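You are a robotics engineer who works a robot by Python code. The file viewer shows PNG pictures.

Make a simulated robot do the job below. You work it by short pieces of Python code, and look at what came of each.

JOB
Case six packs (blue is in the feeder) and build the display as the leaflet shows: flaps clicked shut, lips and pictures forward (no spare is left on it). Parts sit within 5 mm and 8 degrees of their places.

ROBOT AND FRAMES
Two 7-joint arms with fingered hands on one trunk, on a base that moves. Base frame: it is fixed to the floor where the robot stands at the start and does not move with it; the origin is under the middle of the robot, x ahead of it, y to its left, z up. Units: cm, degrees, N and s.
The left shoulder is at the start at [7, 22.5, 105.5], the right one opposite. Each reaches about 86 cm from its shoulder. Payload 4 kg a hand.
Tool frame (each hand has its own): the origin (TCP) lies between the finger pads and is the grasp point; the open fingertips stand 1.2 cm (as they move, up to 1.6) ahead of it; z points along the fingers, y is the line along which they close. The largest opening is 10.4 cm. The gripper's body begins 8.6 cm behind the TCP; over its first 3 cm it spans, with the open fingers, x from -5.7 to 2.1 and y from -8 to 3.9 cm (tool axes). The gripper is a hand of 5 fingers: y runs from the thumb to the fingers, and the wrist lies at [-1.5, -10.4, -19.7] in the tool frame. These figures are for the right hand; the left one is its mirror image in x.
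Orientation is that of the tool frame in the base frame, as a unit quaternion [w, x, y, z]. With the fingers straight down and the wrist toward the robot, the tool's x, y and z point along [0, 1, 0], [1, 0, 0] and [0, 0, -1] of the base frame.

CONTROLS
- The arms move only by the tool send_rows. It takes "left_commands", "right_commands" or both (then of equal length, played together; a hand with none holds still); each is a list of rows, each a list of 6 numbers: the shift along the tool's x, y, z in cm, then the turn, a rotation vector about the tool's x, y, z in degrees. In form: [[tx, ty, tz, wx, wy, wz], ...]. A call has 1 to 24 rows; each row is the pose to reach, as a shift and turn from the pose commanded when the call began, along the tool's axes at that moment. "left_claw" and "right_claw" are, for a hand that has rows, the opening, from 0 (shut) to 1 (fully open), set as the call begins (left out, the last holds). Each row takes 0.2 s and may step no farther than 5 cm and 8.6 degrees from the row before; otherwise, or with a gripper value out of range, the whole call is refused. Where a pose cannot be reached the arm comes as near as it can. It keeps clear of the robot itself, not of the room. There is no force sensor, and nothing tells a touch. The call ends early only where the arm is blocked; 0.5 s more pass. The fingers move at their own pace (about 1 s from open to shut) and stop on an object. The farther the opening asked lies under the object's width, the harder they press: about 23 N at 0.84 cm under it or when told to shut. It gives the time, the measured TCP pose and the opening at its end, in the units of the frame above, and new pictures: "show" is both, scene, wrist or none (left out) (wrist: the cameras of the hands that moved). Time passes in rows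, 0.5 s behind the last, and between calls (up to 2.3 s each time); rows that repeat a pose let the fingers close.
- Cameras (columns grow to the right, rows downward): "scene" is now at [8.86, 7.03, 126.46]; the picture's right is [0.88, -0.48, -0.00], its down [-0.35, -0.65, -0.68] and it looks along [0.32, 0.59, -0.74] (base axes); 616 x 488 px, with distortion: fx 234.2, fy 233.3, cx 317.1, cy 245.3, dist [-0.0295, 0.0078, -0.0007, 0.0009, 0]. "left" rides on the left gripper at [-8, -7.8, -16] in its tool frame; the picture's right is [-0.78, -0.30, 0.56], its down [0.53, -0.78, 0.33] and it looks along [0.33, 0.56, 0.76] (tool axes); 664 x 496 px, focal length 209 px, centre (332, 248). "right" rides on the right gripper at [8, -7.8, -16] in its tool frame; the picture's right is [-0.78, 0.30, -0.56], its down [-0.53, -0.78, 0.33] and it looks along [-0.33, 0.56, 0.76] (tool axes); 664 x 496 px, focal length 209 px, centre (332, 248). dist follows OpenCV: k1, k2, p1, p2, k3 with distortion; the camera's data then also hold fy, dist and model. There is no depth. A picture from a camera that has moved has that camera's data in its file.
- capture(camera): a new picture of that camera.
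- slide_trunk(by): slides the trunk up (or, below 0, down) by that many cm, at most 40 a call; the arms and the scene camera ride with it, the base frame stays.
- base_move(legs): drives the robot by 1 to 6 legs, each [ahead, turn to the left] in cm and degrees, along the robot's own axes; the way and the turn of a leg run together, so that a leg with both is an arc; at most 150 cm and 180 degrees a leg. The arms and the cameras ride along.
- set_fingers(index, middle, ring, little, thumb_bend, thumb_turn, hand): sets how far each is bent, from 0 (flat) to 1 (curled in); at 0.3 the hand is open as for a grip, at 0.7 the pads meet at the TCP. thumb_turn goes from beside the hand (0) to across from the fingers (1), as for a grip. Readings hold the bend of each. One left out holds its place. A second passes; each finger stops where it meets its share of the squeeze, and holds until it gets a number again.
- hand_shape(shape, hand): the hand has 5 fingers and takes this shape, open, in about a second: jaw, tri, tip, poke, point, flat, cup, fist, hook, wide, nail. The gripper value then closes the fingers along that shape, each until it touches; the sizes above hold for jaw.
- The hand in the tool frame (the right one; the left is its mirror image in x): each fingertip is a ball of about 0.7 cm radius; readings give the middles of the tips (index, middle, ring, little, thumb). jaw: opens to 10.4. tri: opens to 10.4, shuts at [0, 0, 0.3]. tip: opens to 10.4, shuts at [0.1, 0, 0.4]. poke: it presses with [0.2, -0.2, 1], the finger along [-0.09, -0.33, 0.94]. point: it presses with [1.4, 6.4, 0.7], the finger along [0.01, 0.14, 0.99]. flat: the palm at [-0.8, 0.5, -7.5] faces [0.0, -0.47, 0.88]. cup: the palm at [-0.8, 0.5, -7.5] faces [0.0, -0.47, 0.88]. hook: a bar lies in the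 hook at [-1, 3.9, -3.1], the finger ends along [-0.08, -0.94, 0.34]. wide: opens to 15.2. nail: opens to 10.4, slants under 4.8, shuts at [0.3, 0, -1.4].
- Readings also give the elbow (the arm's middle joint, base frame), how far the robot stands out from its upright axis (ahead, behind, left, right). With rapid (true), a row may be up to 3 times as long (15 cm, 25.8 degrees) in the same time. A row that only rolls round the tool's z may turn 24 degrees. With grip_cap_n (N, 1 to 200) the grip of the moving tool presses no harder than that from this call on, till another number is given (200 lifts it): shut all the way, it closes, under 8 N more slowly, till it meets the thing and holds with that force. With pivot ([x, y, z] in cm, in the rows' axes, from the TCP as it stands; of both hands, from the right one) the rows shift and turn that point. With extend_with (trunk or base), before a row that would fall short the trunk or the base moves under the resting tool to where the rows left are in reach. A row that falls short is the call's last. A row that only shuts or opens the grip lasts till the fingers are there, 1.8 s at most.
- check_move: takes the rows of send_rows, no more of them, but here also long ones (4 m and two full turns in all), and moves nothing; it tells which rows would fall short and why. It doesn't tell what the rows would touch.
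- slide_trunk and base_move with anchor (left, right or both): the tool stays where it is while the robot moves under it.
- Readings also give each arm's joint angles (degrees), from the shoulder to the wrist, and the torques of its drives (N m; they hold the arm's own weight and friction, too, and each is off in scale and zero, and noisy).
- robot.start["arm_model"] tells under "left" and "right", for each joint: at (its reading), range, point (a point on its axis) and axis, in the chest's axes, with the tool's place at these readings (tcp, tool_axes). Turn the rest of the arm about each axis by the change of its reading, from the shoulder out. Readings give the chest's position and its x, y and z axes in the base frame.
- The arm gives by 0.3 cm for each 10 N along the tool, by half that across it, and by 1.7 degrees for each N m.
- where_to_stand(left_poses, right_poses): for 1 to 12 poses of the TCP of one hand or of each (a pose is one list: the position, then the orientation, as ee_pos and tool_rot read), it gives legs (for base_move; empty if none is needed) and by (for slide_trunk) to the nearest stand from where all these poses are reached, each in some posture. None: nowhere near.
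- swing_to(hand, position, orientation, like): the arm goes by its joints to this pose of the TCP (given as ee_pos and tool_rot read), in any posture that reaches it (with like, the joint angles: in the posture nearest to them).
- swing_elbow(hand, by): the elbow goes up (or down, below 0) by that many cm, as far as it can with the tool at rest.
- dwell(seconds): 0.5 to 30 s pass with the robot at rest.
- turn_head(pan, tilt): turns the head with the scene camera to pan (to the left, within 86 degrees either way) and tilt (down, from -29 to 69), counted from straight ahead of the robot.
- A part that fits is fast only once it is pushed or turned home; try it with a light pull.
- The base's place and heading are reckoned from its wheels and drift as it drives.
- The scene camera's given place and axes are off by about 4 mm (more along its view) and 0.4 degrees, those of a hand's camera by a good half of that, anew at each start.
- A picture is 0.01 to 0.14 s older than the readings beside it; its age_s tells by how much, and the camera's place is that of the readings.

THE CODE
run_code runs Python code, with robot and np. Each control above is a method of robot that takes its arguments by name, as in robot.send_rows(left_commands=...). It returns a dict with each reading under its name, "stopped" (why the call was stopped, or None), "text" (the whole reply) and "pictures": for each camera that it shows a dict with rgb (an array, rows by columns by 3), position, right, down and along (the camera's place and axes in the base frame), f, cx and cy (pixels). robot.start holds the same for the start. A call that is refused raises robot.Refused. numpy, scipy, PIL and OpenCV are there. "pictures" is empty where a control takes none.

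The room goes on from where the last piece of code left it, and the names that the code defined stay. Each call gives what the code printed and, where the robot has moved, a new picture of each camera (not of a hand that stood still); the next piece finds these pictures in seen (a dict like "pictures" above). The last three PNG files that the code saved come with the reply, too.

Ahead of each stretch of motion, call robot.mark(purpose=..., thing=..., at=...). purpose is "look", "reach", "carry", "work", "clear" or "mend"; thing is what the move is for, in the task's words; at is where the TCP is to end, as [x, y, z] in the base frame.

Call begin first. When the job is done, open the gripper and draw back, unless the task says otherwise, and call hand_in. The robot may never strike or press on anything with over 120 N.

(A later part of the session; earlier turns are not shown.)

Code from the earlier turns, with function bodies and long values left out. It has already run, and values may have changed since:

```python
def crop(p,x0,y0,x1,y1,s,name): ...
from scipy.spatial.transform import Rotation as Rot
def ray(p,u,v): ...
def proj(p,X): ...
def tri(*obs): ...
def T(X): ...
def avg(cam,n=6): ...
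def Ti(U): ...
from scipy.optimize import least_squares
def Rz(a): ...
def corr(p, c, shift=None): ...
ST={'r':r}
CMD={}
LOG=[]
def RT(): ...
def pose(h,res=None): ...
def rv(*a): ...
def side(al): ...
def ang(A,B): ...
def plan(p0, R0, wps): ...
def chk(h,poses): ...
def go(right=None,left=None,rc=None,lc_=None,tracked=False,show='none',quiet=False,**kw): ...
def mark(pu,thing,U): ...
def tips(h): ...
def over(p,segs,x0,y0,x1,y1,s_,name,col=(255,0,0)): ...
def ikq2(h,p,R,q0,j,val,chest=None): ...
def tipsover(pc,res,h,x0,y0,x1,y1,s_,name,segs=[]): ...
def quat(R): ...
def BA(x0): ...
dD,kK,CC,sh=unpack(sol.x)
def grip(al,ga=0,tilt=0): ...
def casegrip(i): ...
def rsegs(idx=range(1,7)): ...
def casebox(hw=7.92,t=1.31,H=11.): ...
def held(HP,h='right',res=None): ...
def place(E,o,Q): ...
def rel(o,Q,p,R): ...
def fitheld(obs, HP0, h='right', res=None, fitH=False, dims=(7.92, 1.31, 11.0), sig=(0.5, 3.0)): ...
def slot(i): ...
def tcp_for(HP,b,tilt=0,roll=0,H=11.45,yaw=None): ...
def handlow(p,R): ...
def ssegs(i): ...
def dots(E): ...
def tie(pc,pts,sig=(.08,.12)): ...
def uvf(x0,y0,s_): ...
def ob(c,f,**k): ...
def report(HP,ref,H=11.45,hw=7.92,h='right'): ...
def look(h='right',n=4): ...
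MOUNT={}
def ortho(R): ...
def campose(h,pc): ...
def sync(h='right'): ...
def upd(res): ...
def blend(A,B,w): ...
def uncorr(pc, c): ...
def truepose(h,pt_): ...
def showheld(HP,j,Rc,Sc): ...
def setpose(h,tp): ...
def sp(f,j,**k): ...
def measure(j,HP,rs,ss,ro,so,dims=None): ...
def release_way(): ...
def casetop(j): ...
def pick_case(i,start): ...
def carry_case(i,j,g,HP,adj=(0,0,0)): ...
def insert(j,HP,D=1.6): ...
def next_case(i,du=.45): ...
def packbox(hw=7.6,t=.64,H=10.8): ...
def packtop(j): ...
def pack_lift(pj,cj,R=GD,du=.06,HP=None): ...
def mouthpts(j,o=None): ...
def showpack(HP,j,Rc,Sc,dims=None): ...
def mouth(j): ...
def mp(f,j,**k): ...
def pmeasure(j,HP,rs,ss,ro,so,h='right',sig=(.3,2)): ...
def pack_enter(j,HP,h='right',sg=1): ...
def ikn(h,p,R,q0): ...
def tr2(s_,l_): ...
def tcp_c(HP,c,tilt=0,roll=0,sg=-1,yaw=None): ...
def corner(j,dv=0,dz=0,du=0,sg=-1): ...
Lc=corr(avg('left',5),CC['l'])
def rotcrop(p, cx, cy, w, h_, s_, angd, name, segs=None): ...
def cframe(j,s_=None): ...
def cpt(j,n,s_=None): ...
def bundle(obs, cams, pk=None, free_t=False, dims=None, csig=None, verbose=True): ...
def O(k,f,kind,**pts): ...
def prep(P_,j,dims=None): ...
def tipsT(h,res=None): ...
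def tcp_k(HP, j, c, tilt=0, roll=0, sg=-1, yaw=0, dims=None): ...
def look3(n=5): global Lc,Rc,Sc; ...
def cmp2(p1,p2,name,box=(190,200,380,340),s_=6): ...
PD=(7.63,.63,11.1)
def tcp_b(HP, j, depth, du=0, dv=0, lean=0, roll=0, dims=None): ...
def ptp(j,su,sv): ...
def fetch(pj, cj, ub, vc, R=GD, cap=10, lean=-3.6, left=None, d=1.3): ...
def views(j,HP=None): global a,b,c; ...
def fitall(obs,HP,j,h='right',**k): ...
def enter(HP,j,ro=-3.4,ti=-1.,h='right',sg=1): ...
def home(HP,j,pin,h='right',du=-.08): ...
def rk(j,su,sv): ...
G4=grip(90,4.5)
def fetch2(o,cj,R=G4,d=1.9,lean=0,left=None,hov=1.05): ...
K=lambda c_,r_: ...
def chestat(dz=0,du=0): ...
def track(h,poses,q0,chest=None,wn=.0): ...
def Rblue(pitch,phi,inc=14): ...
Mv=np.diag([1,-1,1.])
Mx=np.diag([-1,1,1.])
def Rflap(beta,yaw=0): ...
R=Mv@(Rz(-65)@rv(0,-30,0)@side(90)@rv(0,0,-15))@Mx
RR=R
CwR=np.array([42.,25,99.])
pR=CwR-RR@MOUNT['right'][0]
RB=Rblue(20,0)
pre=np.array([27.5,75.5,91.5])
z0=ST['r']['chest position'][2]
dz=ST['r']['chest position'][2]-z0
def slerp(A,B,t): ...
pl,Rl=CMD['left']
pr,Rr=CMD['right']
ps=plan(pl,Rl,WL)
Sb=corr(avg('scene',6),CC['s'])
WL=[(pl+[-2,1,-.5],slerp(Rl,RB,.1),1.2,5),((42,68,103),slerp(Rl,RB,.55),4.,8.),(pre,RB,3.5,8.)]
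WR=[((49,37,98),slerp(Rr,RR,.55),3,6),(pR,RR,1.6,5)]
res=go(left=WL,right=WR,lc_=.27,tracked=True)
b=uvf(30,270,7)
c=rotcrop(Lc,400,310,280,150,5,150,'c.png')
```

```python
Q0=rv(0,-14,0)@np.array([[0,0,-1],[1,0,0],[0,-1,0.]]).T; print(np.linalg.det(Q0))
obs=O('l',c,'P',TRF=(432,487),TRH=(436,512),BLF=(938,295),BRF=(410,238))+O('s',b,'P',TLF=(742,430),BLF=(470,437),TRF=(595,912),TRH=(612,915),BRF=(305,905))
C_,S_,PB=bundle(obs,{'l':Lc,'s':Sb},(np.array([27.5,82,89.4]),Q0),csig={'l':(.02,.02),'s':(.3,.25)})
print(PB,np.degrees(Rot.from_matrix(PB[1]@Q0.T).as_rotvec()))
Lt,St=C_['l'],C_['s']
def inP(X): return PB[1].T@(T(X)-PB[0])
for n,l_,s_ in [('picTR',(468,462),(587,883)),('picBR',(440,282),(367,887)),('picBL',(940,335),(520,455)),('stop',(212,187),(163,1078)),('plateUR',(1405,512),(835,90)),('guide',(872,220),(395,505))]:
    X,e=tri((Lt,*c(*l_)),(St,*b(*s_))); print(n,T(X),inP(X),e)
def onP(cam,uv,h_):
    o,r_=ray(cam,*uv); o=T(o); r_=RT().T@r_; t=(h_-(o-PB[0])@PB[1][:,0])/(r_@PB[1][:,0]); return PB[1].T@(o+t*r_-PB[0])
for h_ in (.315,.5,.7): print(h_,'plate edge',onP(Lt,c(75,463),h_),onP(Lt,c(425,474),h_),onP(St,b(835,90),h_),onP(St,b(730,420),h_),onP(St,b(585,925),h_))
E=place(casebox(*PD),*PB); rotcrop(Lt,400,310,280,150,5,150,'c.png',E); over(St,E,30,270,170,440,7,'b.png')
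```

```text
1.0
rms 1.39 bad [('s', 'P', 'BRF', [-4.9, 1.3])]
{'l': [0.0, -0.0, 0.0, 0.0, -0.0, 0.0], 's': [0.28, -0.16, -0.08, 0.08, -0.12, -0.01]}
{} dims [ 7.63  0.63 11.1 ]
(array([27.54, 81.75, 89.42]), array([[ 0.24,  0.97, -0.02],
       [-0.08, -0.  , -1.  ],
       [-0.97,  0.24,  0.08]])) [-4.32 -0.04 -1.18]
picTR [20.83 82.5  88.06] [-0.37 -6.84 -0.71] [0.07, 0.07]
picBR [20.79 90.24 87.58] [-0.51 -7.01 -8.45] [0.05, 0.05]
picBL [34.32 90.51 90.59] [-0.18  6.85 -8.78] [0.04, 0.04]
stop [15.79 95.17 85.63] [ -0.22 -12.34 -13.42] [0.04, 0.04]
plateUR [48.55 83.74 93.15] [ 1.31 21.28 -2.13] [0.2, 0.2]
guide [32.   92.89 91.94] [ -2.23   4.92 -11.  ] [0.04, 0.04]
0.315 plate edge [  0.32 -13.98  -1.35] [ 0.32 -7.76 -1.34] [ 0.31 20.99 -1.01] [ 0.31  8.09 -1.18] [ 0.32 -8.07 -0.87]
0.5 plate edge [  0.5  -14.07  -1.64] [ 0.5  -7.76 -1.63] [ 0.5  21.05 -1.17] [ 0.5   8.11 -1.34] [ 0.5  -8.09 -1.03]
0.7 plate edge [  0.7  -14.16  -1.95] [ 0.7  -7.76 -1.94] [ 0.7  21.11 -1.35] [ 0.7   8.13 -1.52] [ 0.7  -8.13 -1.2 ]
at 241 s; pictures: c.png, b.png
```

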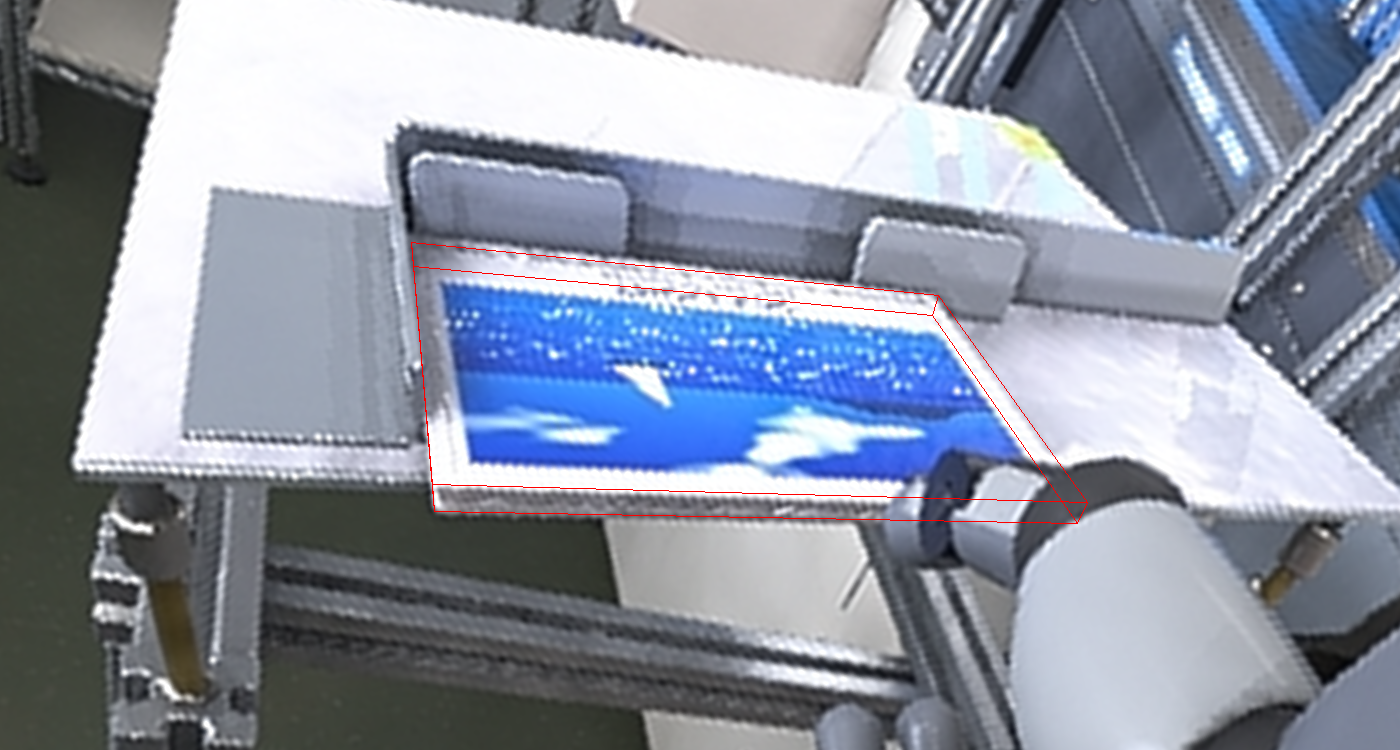

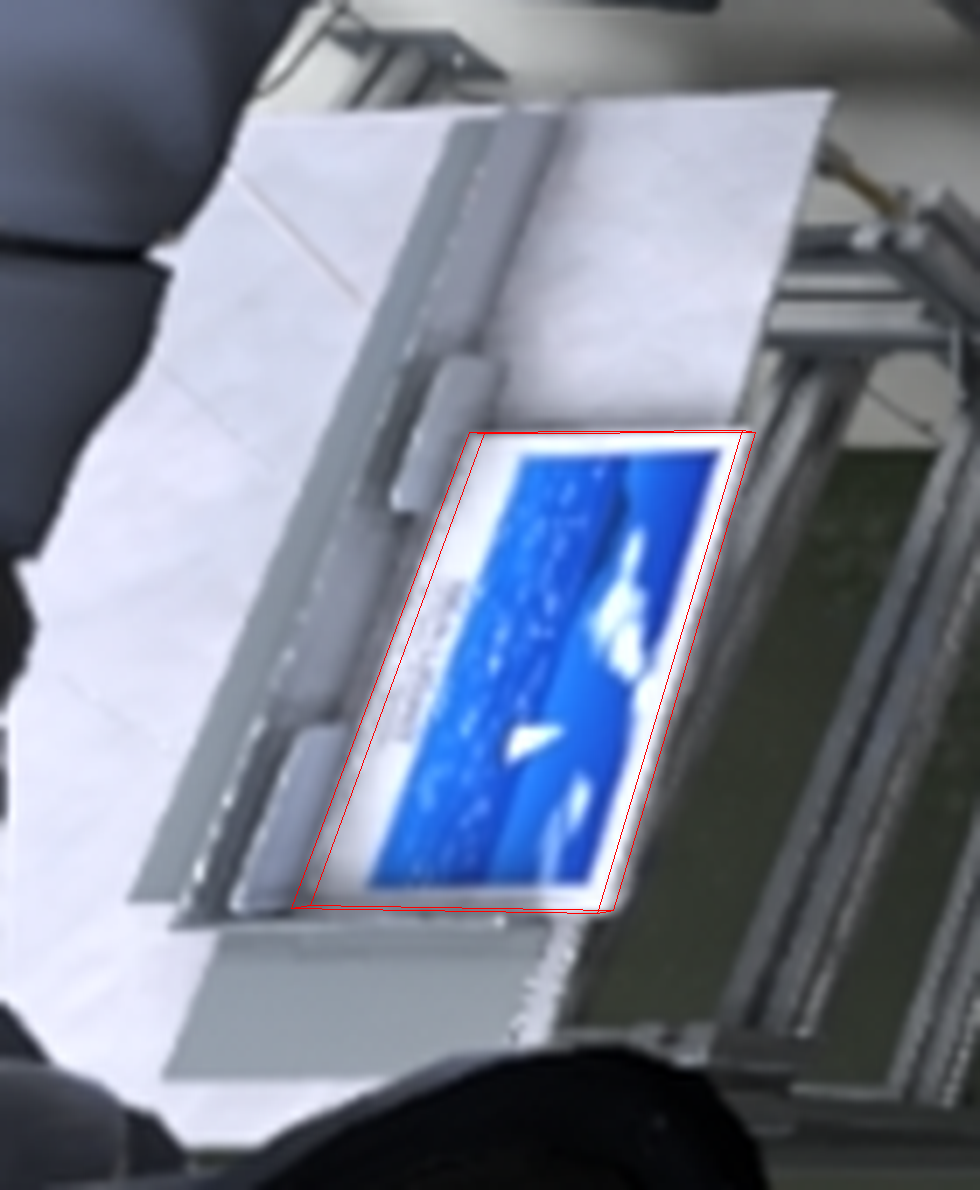

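```python
Qb=rv(-4.0,0,0)@rv(0,.5,0)@Rz(-.6)@Q0; ob_=PB[0].copy(); print(np.degrees(Rot.from_matrix(Qb@PB[1].T).as_rotvec()))
FT=np.array([0,1.75,.4])
def sc(x,z,ga,ft=FT): R=Qb@grip(90,ga); return ob_+Qb@[x,.2,z]-R@ft,R
CMD['left']=pose('left')
W=[(*sc(1.7,1.6,16),1.6),(*sc(1.5,-.42,16),.7),(*sc(.2,-.47,17),.45),(*sc(-.6,-.85,20),.45),(*sc(-1.1,-1.95,23),.45)]
print([w[0].round(2) for w in W]); ps=plan(*CMD['left'],W); print(len(ps),chk('left',ps)[:200])
mark("reach","blue pack",W[-1][0])
res=go(left=W[:2],lc_=.2,tracked=True,grip_cap_n=10); print(res['left_fingertips'])
Lc=corr(avg('left',4),CC['l']); c=rotcrop(Lc,370,290,220,150,6,150,'c.png',place(casebox(*PD),*PB))
```

```text
[0.33 0.54 0.55]
[array([27.7 , 80.26, 89.66]), array([27.67, 82.29, 89.71]), array([27.37, 82.47, 90.96]), array([27.19, 82.99, 91.7 ]), array([27.09, 84.22, 92.09])]
16 every row is in reach
left fingertips at the last pose, as now bent (base frame): [[-10.9, 87.1, 89.9], [-9.3, 87.8, 90.3], [-7.3, 84.4, 95.7], [-6.1, 84.3, 96.4], [-11.7, 88.8, 93.9]]
left t 242.6 at [27.73 82.24 89.79] err [ 0.06 -0.06  0.08] rot err [0.31 0.3  0.46] gap 2.18
[[-0.85, 1.82, 0.41], [0.88, 1.73, 0.38], [2.49, -0.64, -5.58], [3.71, -0.75, -6.27], [-0.01, -1.92, 0.26]]
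at 243 s; pictures: scene, left, c.png
```

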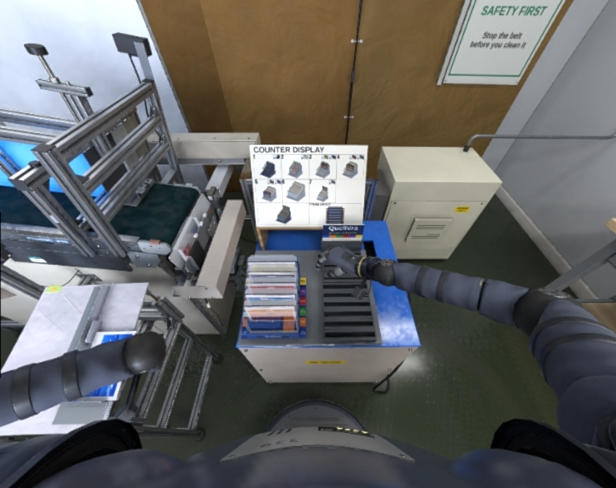

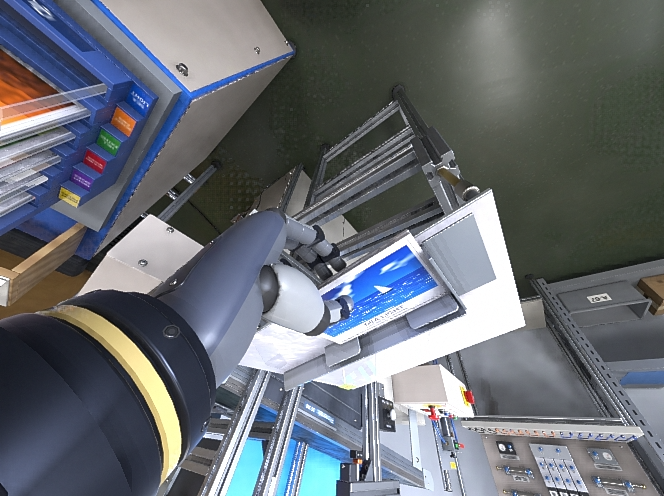

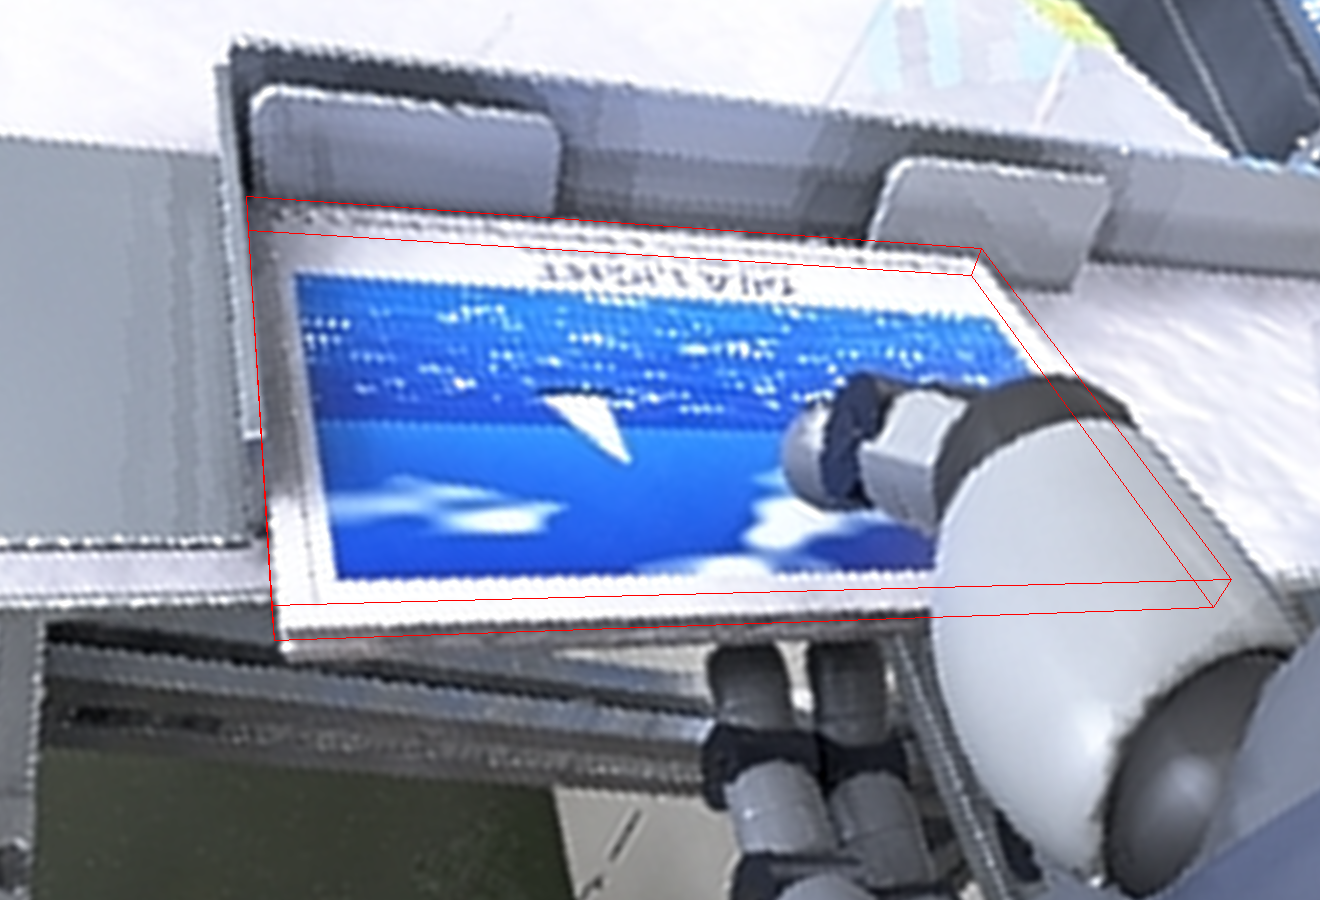

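```python
c_old=rotcrop(Lt,400,310,280,150,5,150,'a.png'); c=rotcrop(Lc,370,290,220,150,6,150,'c.png')
def pnp(cam,pts,P0,sig=(.5,1.5)):
    def f(x):
        o,Q=P0[0]+x[:3],rv(*x[3:])@P0[1]
        return np.r_[np.concatenate([(proj(cam,Ti(o+Q@np.array(X)))[0]-uv)/.5 for X,uv in pts]),x[:3]/sig[0],x[3:]/sig[1]]
    s_=least_squares(f,np.zeros(6),loss='soft_l1'); print('pnp',s_.x,'res',s_.fun[:-6]*.5); return P0[0]+s_.x[:3],rv(*s_.x[3:])@P0[1]
def onP2(cam,uv,h_,P_):
    o,r_=ray(cam,*uv); o=T(o); r_=RT().T@r_; t=(h_-(o-P_[0])@P_[1][:,0])/(r_@P_[1][:,0]); return P_[1].T@(o+t*r_-P_[0])
loc={n:onP2(Lt,c_old(*xy),-.315,PB) for n,xy in dict(TR=(468,462),BR=(440,282),BL=(940,335),sail=(670,407),sail2=(615,368)).items()}; print(loc)
pts=[(loc['TR'],c(338,578)),(loc['BR'],c(295,272)),(loc['BL'],c(990,318)),(loc['sail'],c(632,464)),(loc['sail2'],c(540,396)),((-.315,-7.63,0),c(280,626)),((.315,-7.63,0),c(287,658))]
PB2=pnp(Lc,pts,PB,(.5,.7)); print(PB[1].T@(PB2[0]-PB[0]))
print('tips in pack',[(PB2[1].T@(x-PB2[0])).round(2) for x in tips('left')[[0,1,4]]])
print('plate edge',onP2(Lc,c(20,600),.315,PB2),onP2(Lc,c(270,593),.315,PB2))
rotcrop(Lc,370,290,220,150,6,150,'c.png',place(casebox(*PD),*PB2)+[[Ti(x)] for x in tips('left')[[0,1,4]]])
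```

```text
{'TR': array([-0.31, -6.9 , -0.84]), 'BR': array([-0.32, -7.04, -8.94]), 'BL': array([-0.32,  6.7 , -8.41]), 'sail': array([-0.31, -2.21, -3.48]), 'sail2': array([-0.32, -3.25, -5.17])}
pnp [ 0.18 -0.06 -0.17  0.22 -0.16  0.37] res [ 0.16 -0.21  0.43 -0.21 -0.43  0.14  0.82 -0.13 -1.14 -0.21 -0.27  0.77  0.08  0.09]
[0.21 0.13 0.05]
tips in pack [array([ 1.29, -0.73, -0.41]), array([ 1.22,  1.  , -0.42]), array([-2.34,  0.16, -1.27])]
plate edge [  0.32 -10.91  -1.31] [ 0.31 -7.79 -1.3 ]
at 243 s; pictures: a.png, c.png
```

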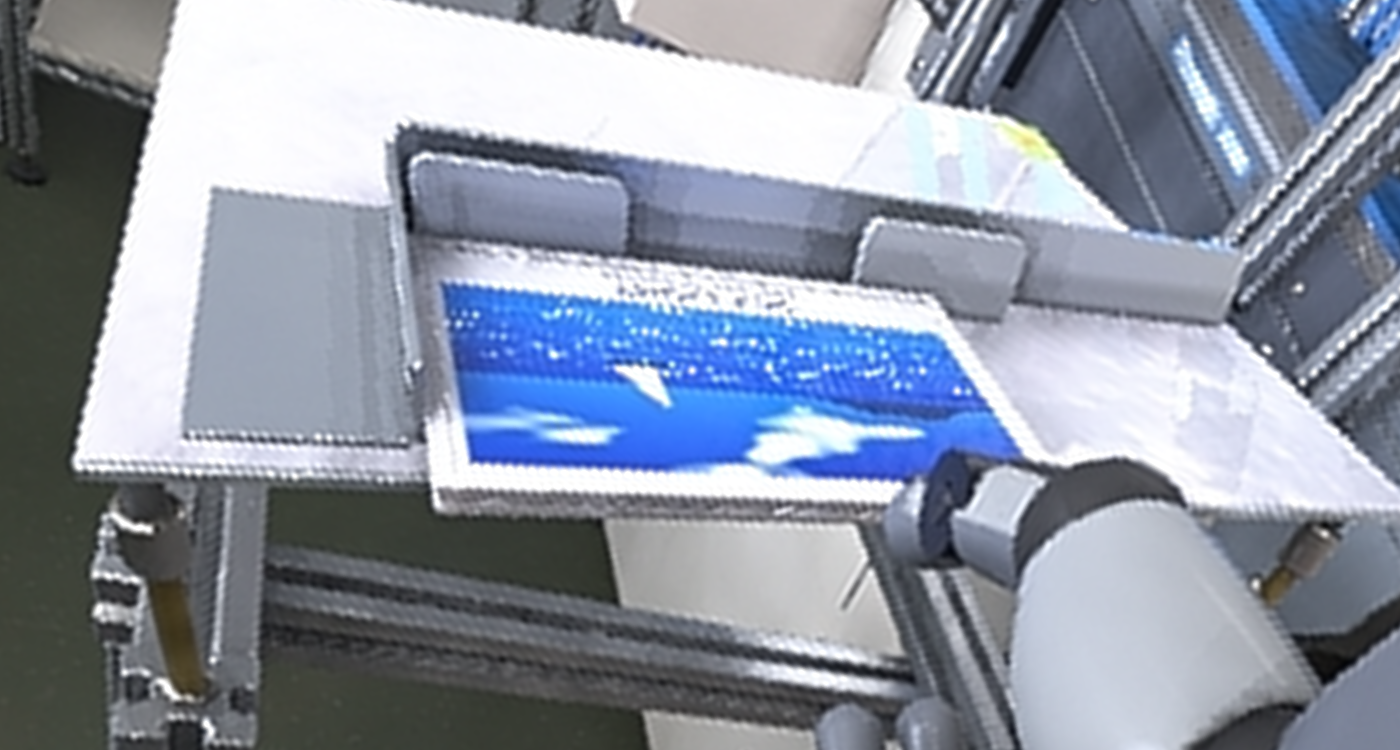

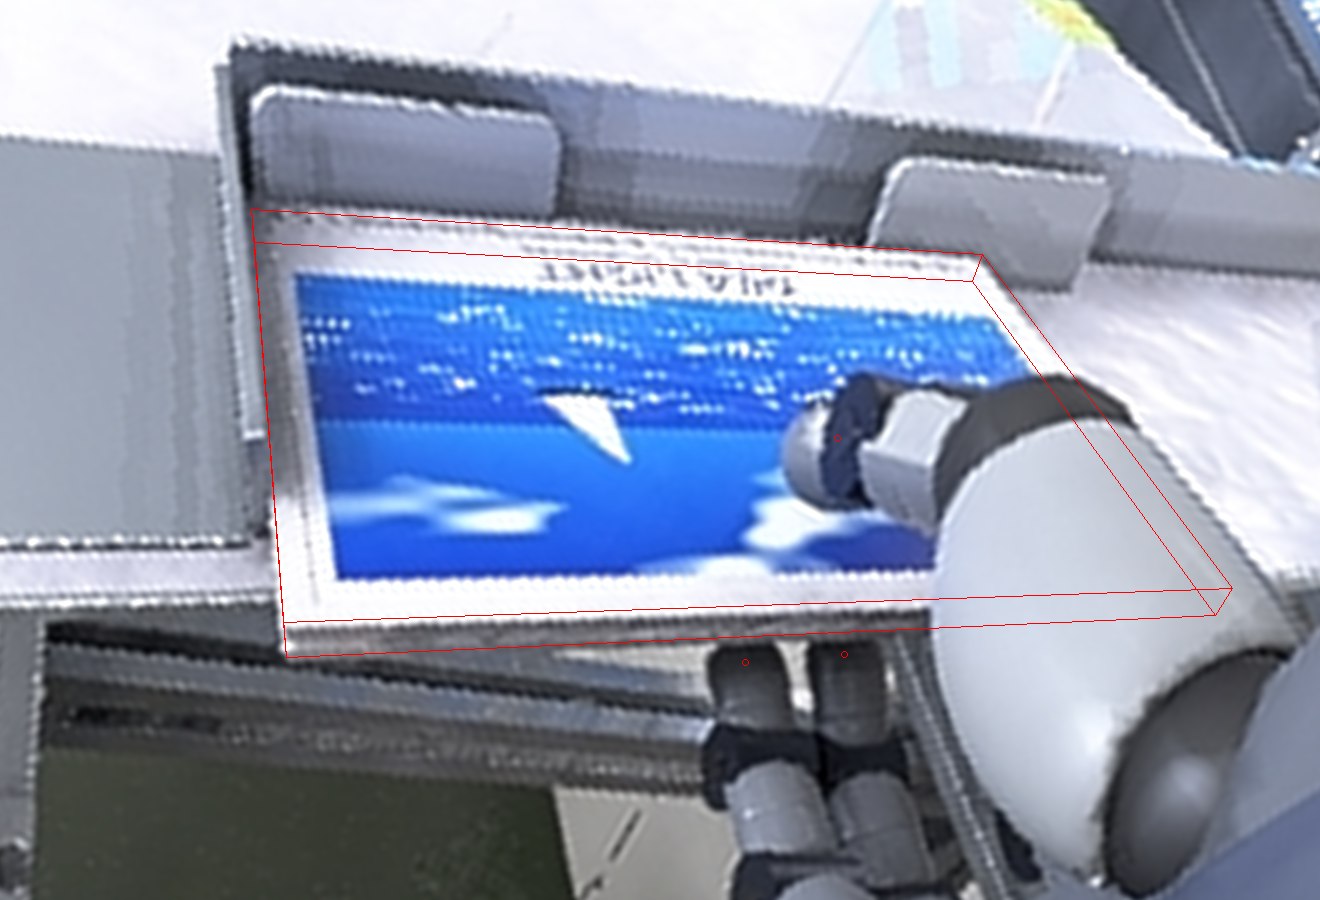

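```python
ob_=ob_+Qb@[.17,.08,0]
W=[(*sc(.2,-.5,17),.42),(*sc(-.6,-.9,20),.45),(*sc(-1.1,-2.05,23),.45)]
res=go(left=W,tracked=True,quiet=True)
p,R=CMD['left']; res=go(left=[(p,R,1)]*5,lc_=0,grip_cap_n=10,tracked=True); print(res['left_fingertips'])
Lc=corr(avg('left',4),CC['l']); c=rotcrop(Lc,370,290,220,150,6,150,'c.png')
```

```text
left t 250.8 at [27.21 83.54 91.82] err [ 0.01 -0.77 -0.11] rot err [-1.57 -0.07 -0.04] gap 2.86
[[-0.83, 3.12, 0.37], [0.86, 3.42, 0.29], [2.48, -0.44, -6.58], [3.76, -0.62, -7.12], [-0.07, 0.48, -0.16]]
at 253 s; pictures: scene, left, c.png
```

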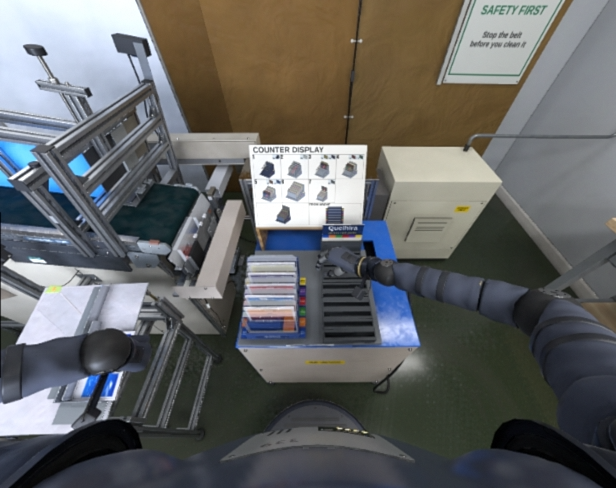

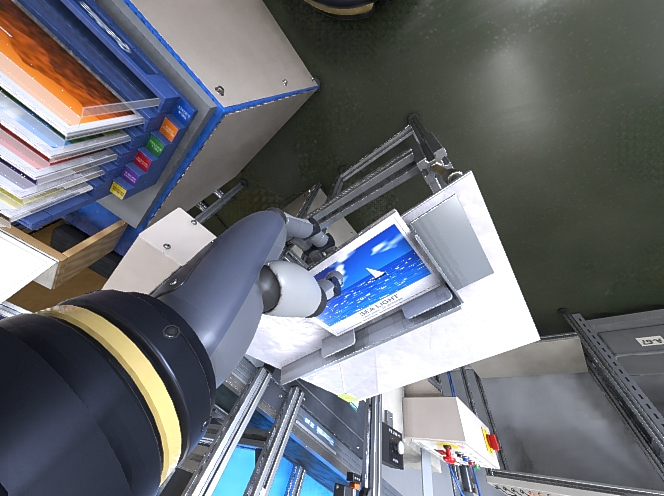

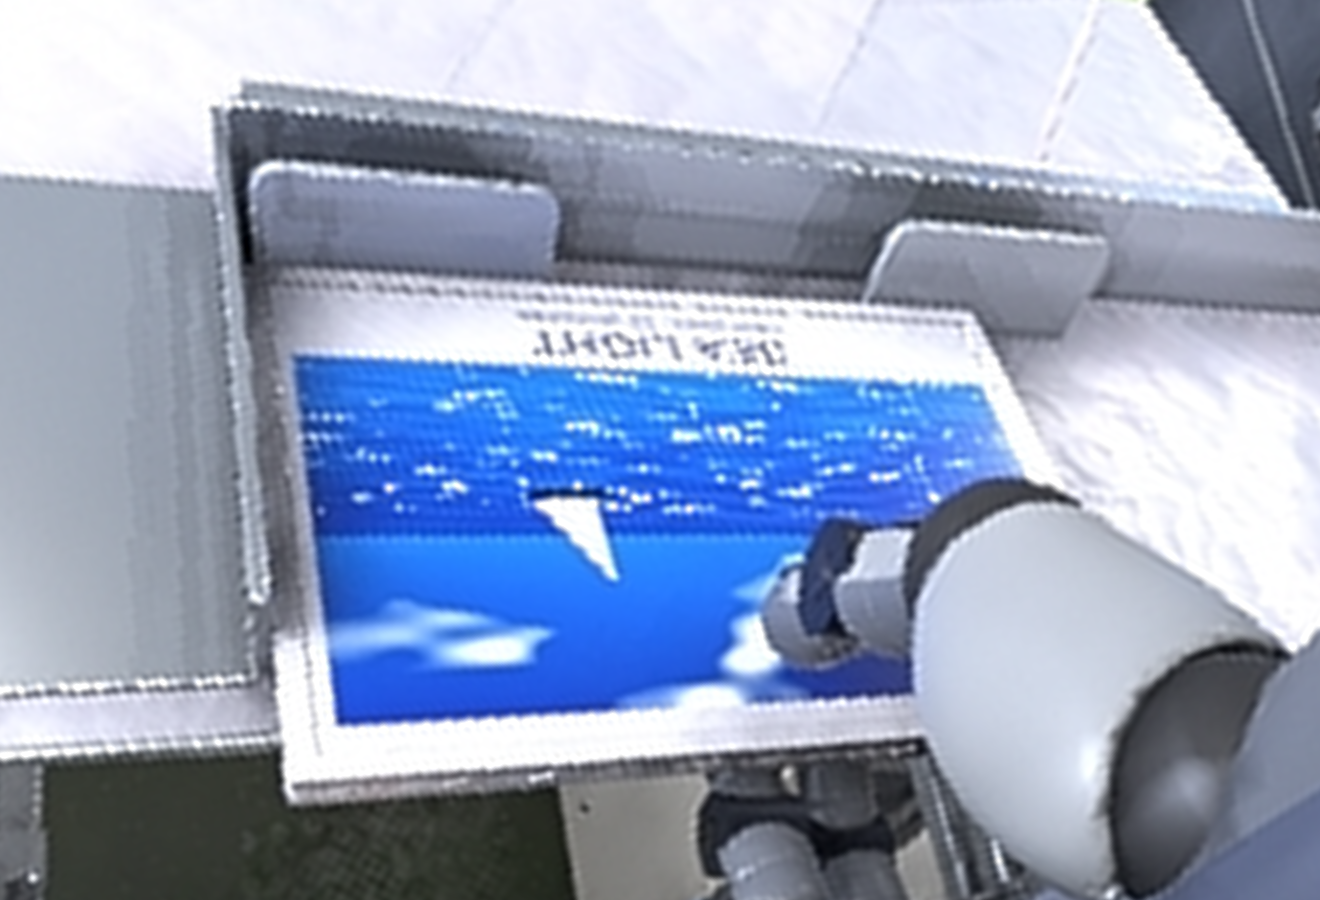

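```python
pts=[(loc['TR'],c(338,724)),(loc['BR'],c(293,353)),(loc['BL'],c(980,383)),(loc['sail'],c(620,582)),(loc['sail2'],c(528,497)),((-.315,-7.63,0),c(287,783)),((.315,-7.63,0),c(292,807))]
PB3=pnp(Lc,pts,PB2,(.5,1.5)); print(PB2[1].T@(PB3[0]-PB2[0]))
print('tips in pack',[(PB3[1].T@(x-PB3[0])).round(2) for x in tips('left')[[0,1,4]]])
print('plate edge',onP2(Lc,c(20,745),.315,PB3),onP2(Lc,c(278,732),.315,PB3),'lower',onP2(Lc,c(278,752),.6,PB3))
for r_ in LOG[-3:]: print(r_['time'],r_['left_joint torques'],r_['left_joint angles'],r_['left_fingertips'][:2],r_['left_bend'],r_['stopped'],T(r_['left_ee_pos']))
print(LOG[-2]['text'][:300])
rotcrop(Lc,345,265,110,90,12,150,'c.png',place(casebox(*PD),*PB3)+[[Ti(x)] for x in tips('left')[[0,1,4]]])
```

```text
pnp [ 0.    0.01  0.22 -0.26 -0.5   0.37] res [-0.27 -0.64  0.69 -0.07 -0.3   0.1   1.12 -0.03 -1.99 -0.52 -0.16  0.47  0.29  0.46]
[-0.22  0.06  0.01]
tips in pack [array([ 0.45, -0.76, -0.7 ]), array([ 0.72,  0.93, -0.51]), array([-2.16,  0.05, -1.3 ])]
plate edge [  0.31 -11.2   -1.36] [ 0.31 -7.74 -1.27] lower [ 0.6  -7.77 -1.1 ]
242.6 [5.07, 10.2, 3.87, 3.66, -0.47, -0.27, 0.04] [-1.3, 73.9, -49.0, 127.0, 15.2, -88.5, -22.6] [[-0.85, 1.82, 0.41], [0.88, 1.73, 0.38]] [0.62, 0.62, 0.95, 0.96, 0.62, 1.0] None [27.73 82.24 89.79]
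244.9 [6.43, 25.63, 6.51, -8.14, -2.05, -5.12, -0.44] [-4.0, 88.0, -47.4, 131.5, 24.2, -71.0, -19.0] [[-0.94, 2.42, 0.49], [0.85, 2.74, 0.54]] [0.55, 0.54, 0.95, 0.96, 0.61, 1.0] None [27.35 82.84 91.33]
250.8 [5.38, 17.79, 4.38, -4.83, -1.1, -2.25, -0.24] [-3.9, 88.5, -47.1, 131.5, 24.4, -71.7, -19.1] [[-0.83, 3.12, 0.37], [0.86, 3.42, 0.29]] [0.51, 0.49, 1.0, 1.0, 0.79, 1.0] None [27.21 83.54 91.82]
time: 244.9
left_ee_pos: [-10.07, 86.66, 91.33]
left_tool_rot: [-0.509, 0.825, 0.246, -0.011]
left_finger_gap: 2.49
left_shape: tri
left_bend: [0.55, 0.54, 0.95, 0.96, 0.61, 1.0]
left_fingertips: [[-0.94, 2.42, 0.49], [0.85, 2.74, 0.54], [2.49, -0.64, -5.58], [3.71, -0.75, -6.27], [-0.01, -1.92, 0.2
at 253 s; pictures: c.png
```

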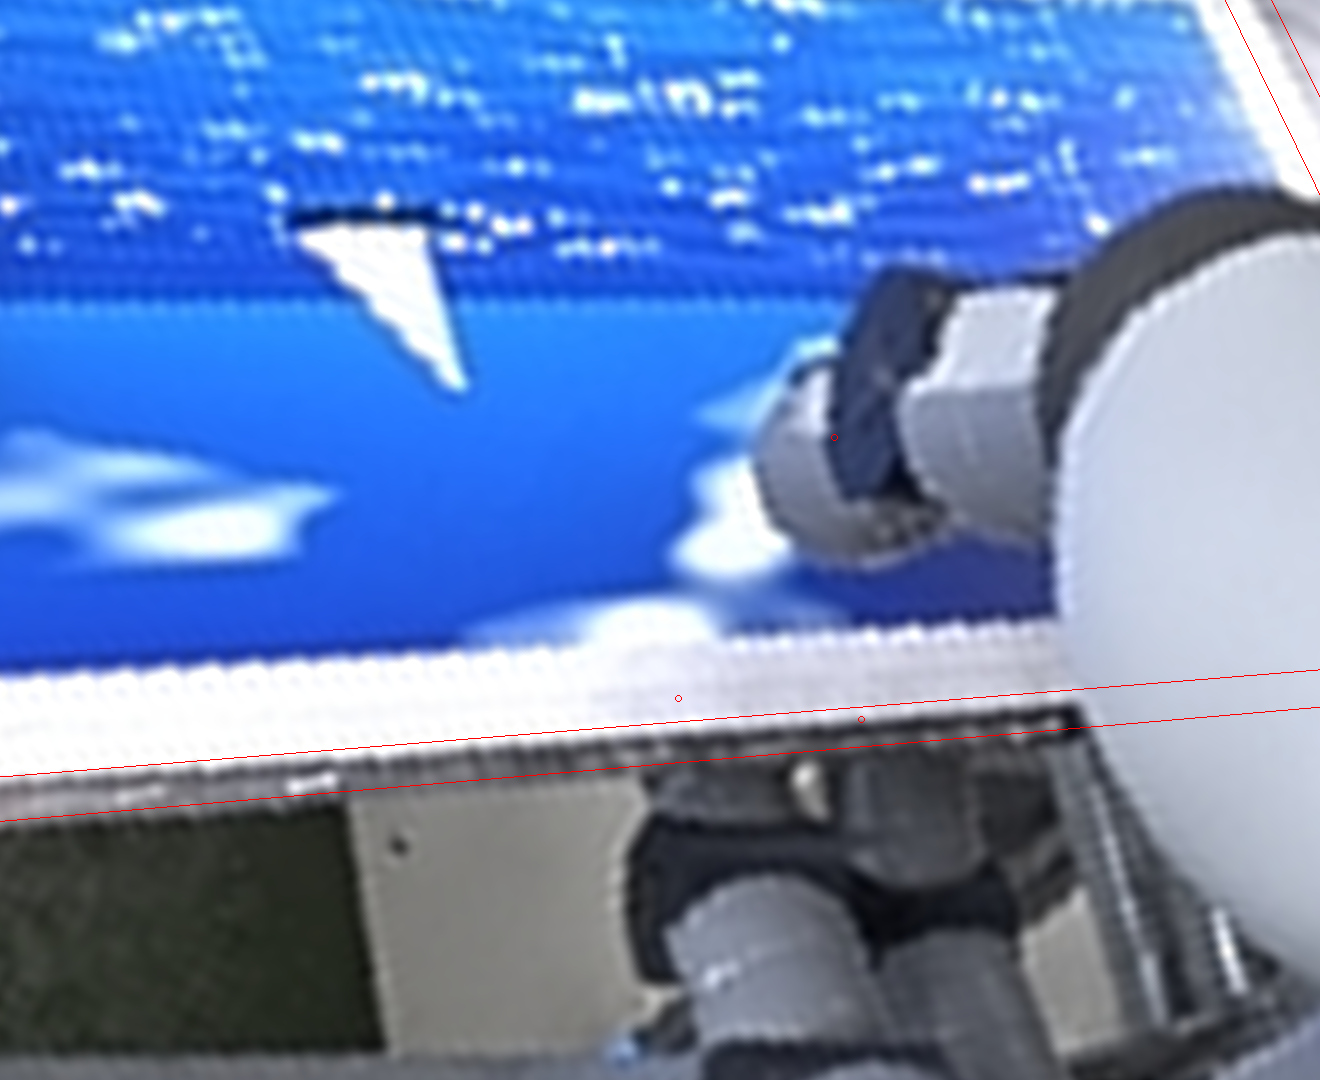

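```python
mark("mend","blue pack",sc(-.7,-.3,19)[0])
res=go(left=[(*sc(-.2,-.75,20),.6),(*sc(.9,-.15,18),.45)],lc_=.2,tracked=True); print(res['left_fingertips'],res['left_joint torques'])
ft=np.array(res['left_fingertips'])
if max(ft[0,1],ft[1,1])<2.2:
    res=go(left=[(*sc(0,-.17,18.5),.35),(*sc(-.75,-.33,19.5),.35)],tracked=True); print(res['left_fingertips'],res['left_joint torques'])
Lc=corr(avg('left',4),CC['l']); c=rotcrop(Lc,370,290,220,150,6,150,'c.png',place(casebox(*PD),*PB2))
```

```text
left t 256.7 at [27.76 82.07 90.2 ] err [ 0.11 -0.04  0.04] rot err [-0.09 -0.13 -0.01] gap 2.12
[[-0.91, 1.73, 0.38], [0.93, 1.71, 0.41], [2.46, -0.6, -5.64], [3.71, -0.77, -6.24], [-0.08, -1.95, 0.34]] [5.19, 11.1, 4.23, 3.69, -0.32, -0.24, 0.03]
left t 258.3 at [27.21 82.47 91.75] err [-0.05  0.01  0.01] rot err [0.45 0.01 0.34] gap 2.11
[[-0.91, 1.73, 0.38], [0.93, 1.71, 0.41], [2.55, -0.73, -5.52], [3.71, -0.77, -6.24], [-0.08, -1.95, 0.34]] [5.4, 11.48, 4.75, 3.75, -0.35, -0.31, -0.05]
at 258 s; pictures: scene, left, c.png
```

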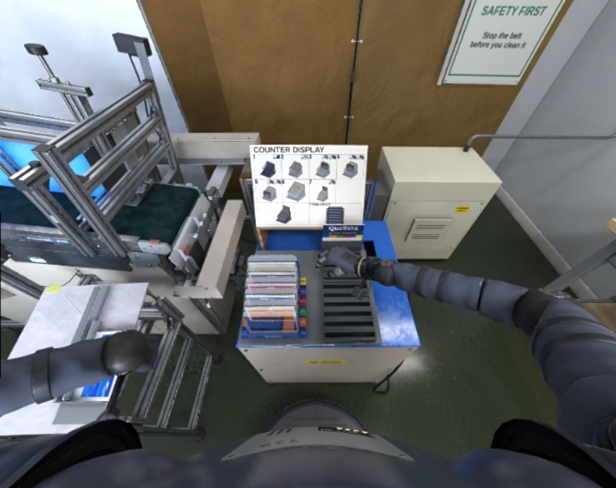

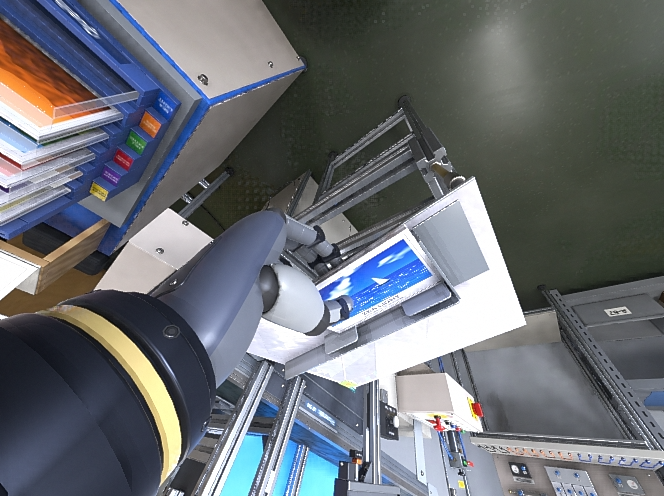

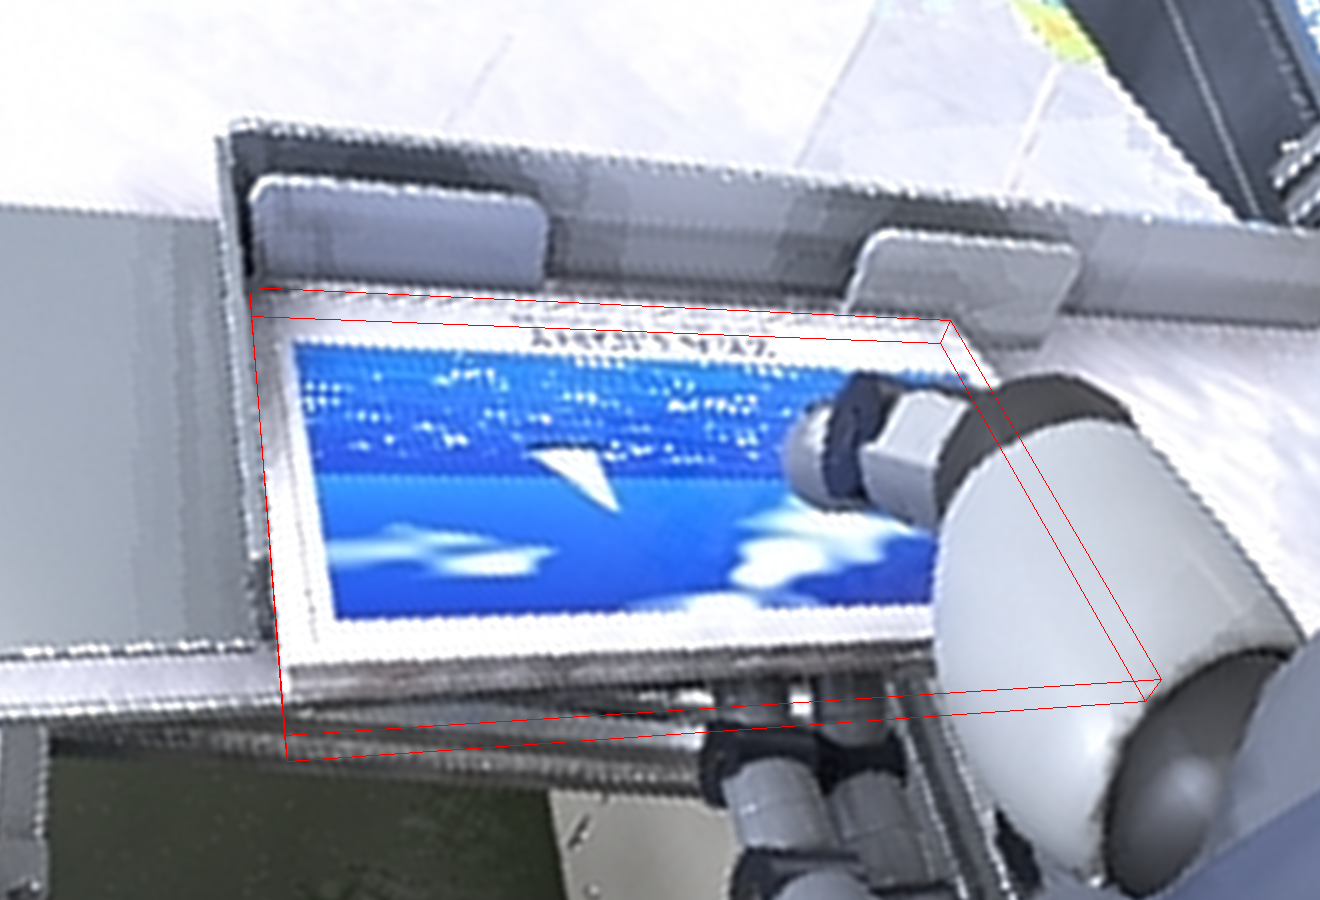

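```python
pts=[(loc['TR'],c(336,620)),(loc['BR'],c(292,340)),(loc['BL'],c(968,375)),(loc['sail'],c(622,513)),(loc['sail2'],c(527,450)),((-.315,-7.63,0),c(285,665)),((.315,-7.63,0),c(290,703))]
def liftP(al,sh): Q=PB2[1]@rv(0,-al,0); piv=PB2[0]+PB2[1]@[.315,0,-11.1]+sh; return piv-Q@[.315,0,-11.1],Q
def f(x):
    o,Q=liftP(x[0],x[1:4]); return np.r_[np.concatenate([(proj(Lc,Ti(o+Q@np.array(X)))[0]-uv)/.5 for X,uv in pts]),x[1:4]/.1]
s_=least_squares(f,np.array([7,0,0,0.])); print(s_.x,s_.fun[:-3]*.5); PL=liftP(s_.x[0],s_.x[1:4])
print('tips in lifted pack',[(PL[1].T@(x-PL[0])).round(2) for x in tips('left')[[0,1,4]]],'in flat',[(PB2[1].T@(x-PB2[0])).round(2) for x in tips('left')[[0,1]]])
```

```text
[ 6.71  0.06 -0.04  0.14] [-0.22 -0.43 -0.09  0.13  0.41 -0.1   1.12 -0.39 -1.72 -0.05  0.01  0.07  0.65  0.49]
tips in lifted pack [array([ 0.51, -0.89, -0.39]), array([ 0.52,  0.95, -0.44]), array([-3.08, -0.03, -1.13])] in flat [array([-0.85, -0.8 , -0.38]), array([-0.84,  1.04, -0.43])]
at 258 s; pictures: none, as the robot has not moved
```

```python
mark("reach","blue pack",sc(-1.7,-2.05,23)[0])
res=go(left=[(*sc(-1.4,-.6,21),.36),(*sc(-1.65,-1.3,22),.4),(*sc(-1.7,-2.05,23),.4)],tracked=True); print(res['left_fingertips'],res['left_joint torques'])
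ft=np.array(res['left_fingertips'])
if max(ft[0,1],ft[1,1])<2.05 and abs(res['left_joint torques'][1]-11.5)<2.5:
    p,R=CMD['left']; res=go(left=[(p,R,1)]*4,lc_=0,grip_cap_n=10,tracked=True); print(res['left_fingertips'],res['left_joint torques'])
Lc=corr(avg('left',4),CC['l']); c=rotcrop(Lc,370,290,220,150,6,150,'c.png',place(casebox(*PD),*PB2))
```

```text
left t 260.0 at [27.16 84.4  92.6 ] err [0.09 0.05 0.09] rot err [ 0.2  -0.   -0.12] gap 2.11
[[-0.91, 1.73, 0.38], [0.93, 1.71, 0.41], [2.55, -0.73, -5.52], [3.71, -0.77, -6.24], [-0.08, -1.95, 0.34]] [4.8, 11.65, 4.28, 2.65, -0.36, -0.26, -0.01]
left t 261.8 at [27.2  84.43 92.55] err [0.13 0.08 0.04] rot err [ 0.09 -0.08 -0.18] gap 0.23
[[-0.93, 0.69, 0.35], [0.74, 0.7, 0.39], [2.53, -0.7, -6.16], [3.61, -0.71, -6.81], [0.04, -1.08, 0.31]] [5.17, 12.07, 4.51, 2.91, -0.35, -0.22, -0.01]
at 262 s; pictures: scene, left, c.png
```

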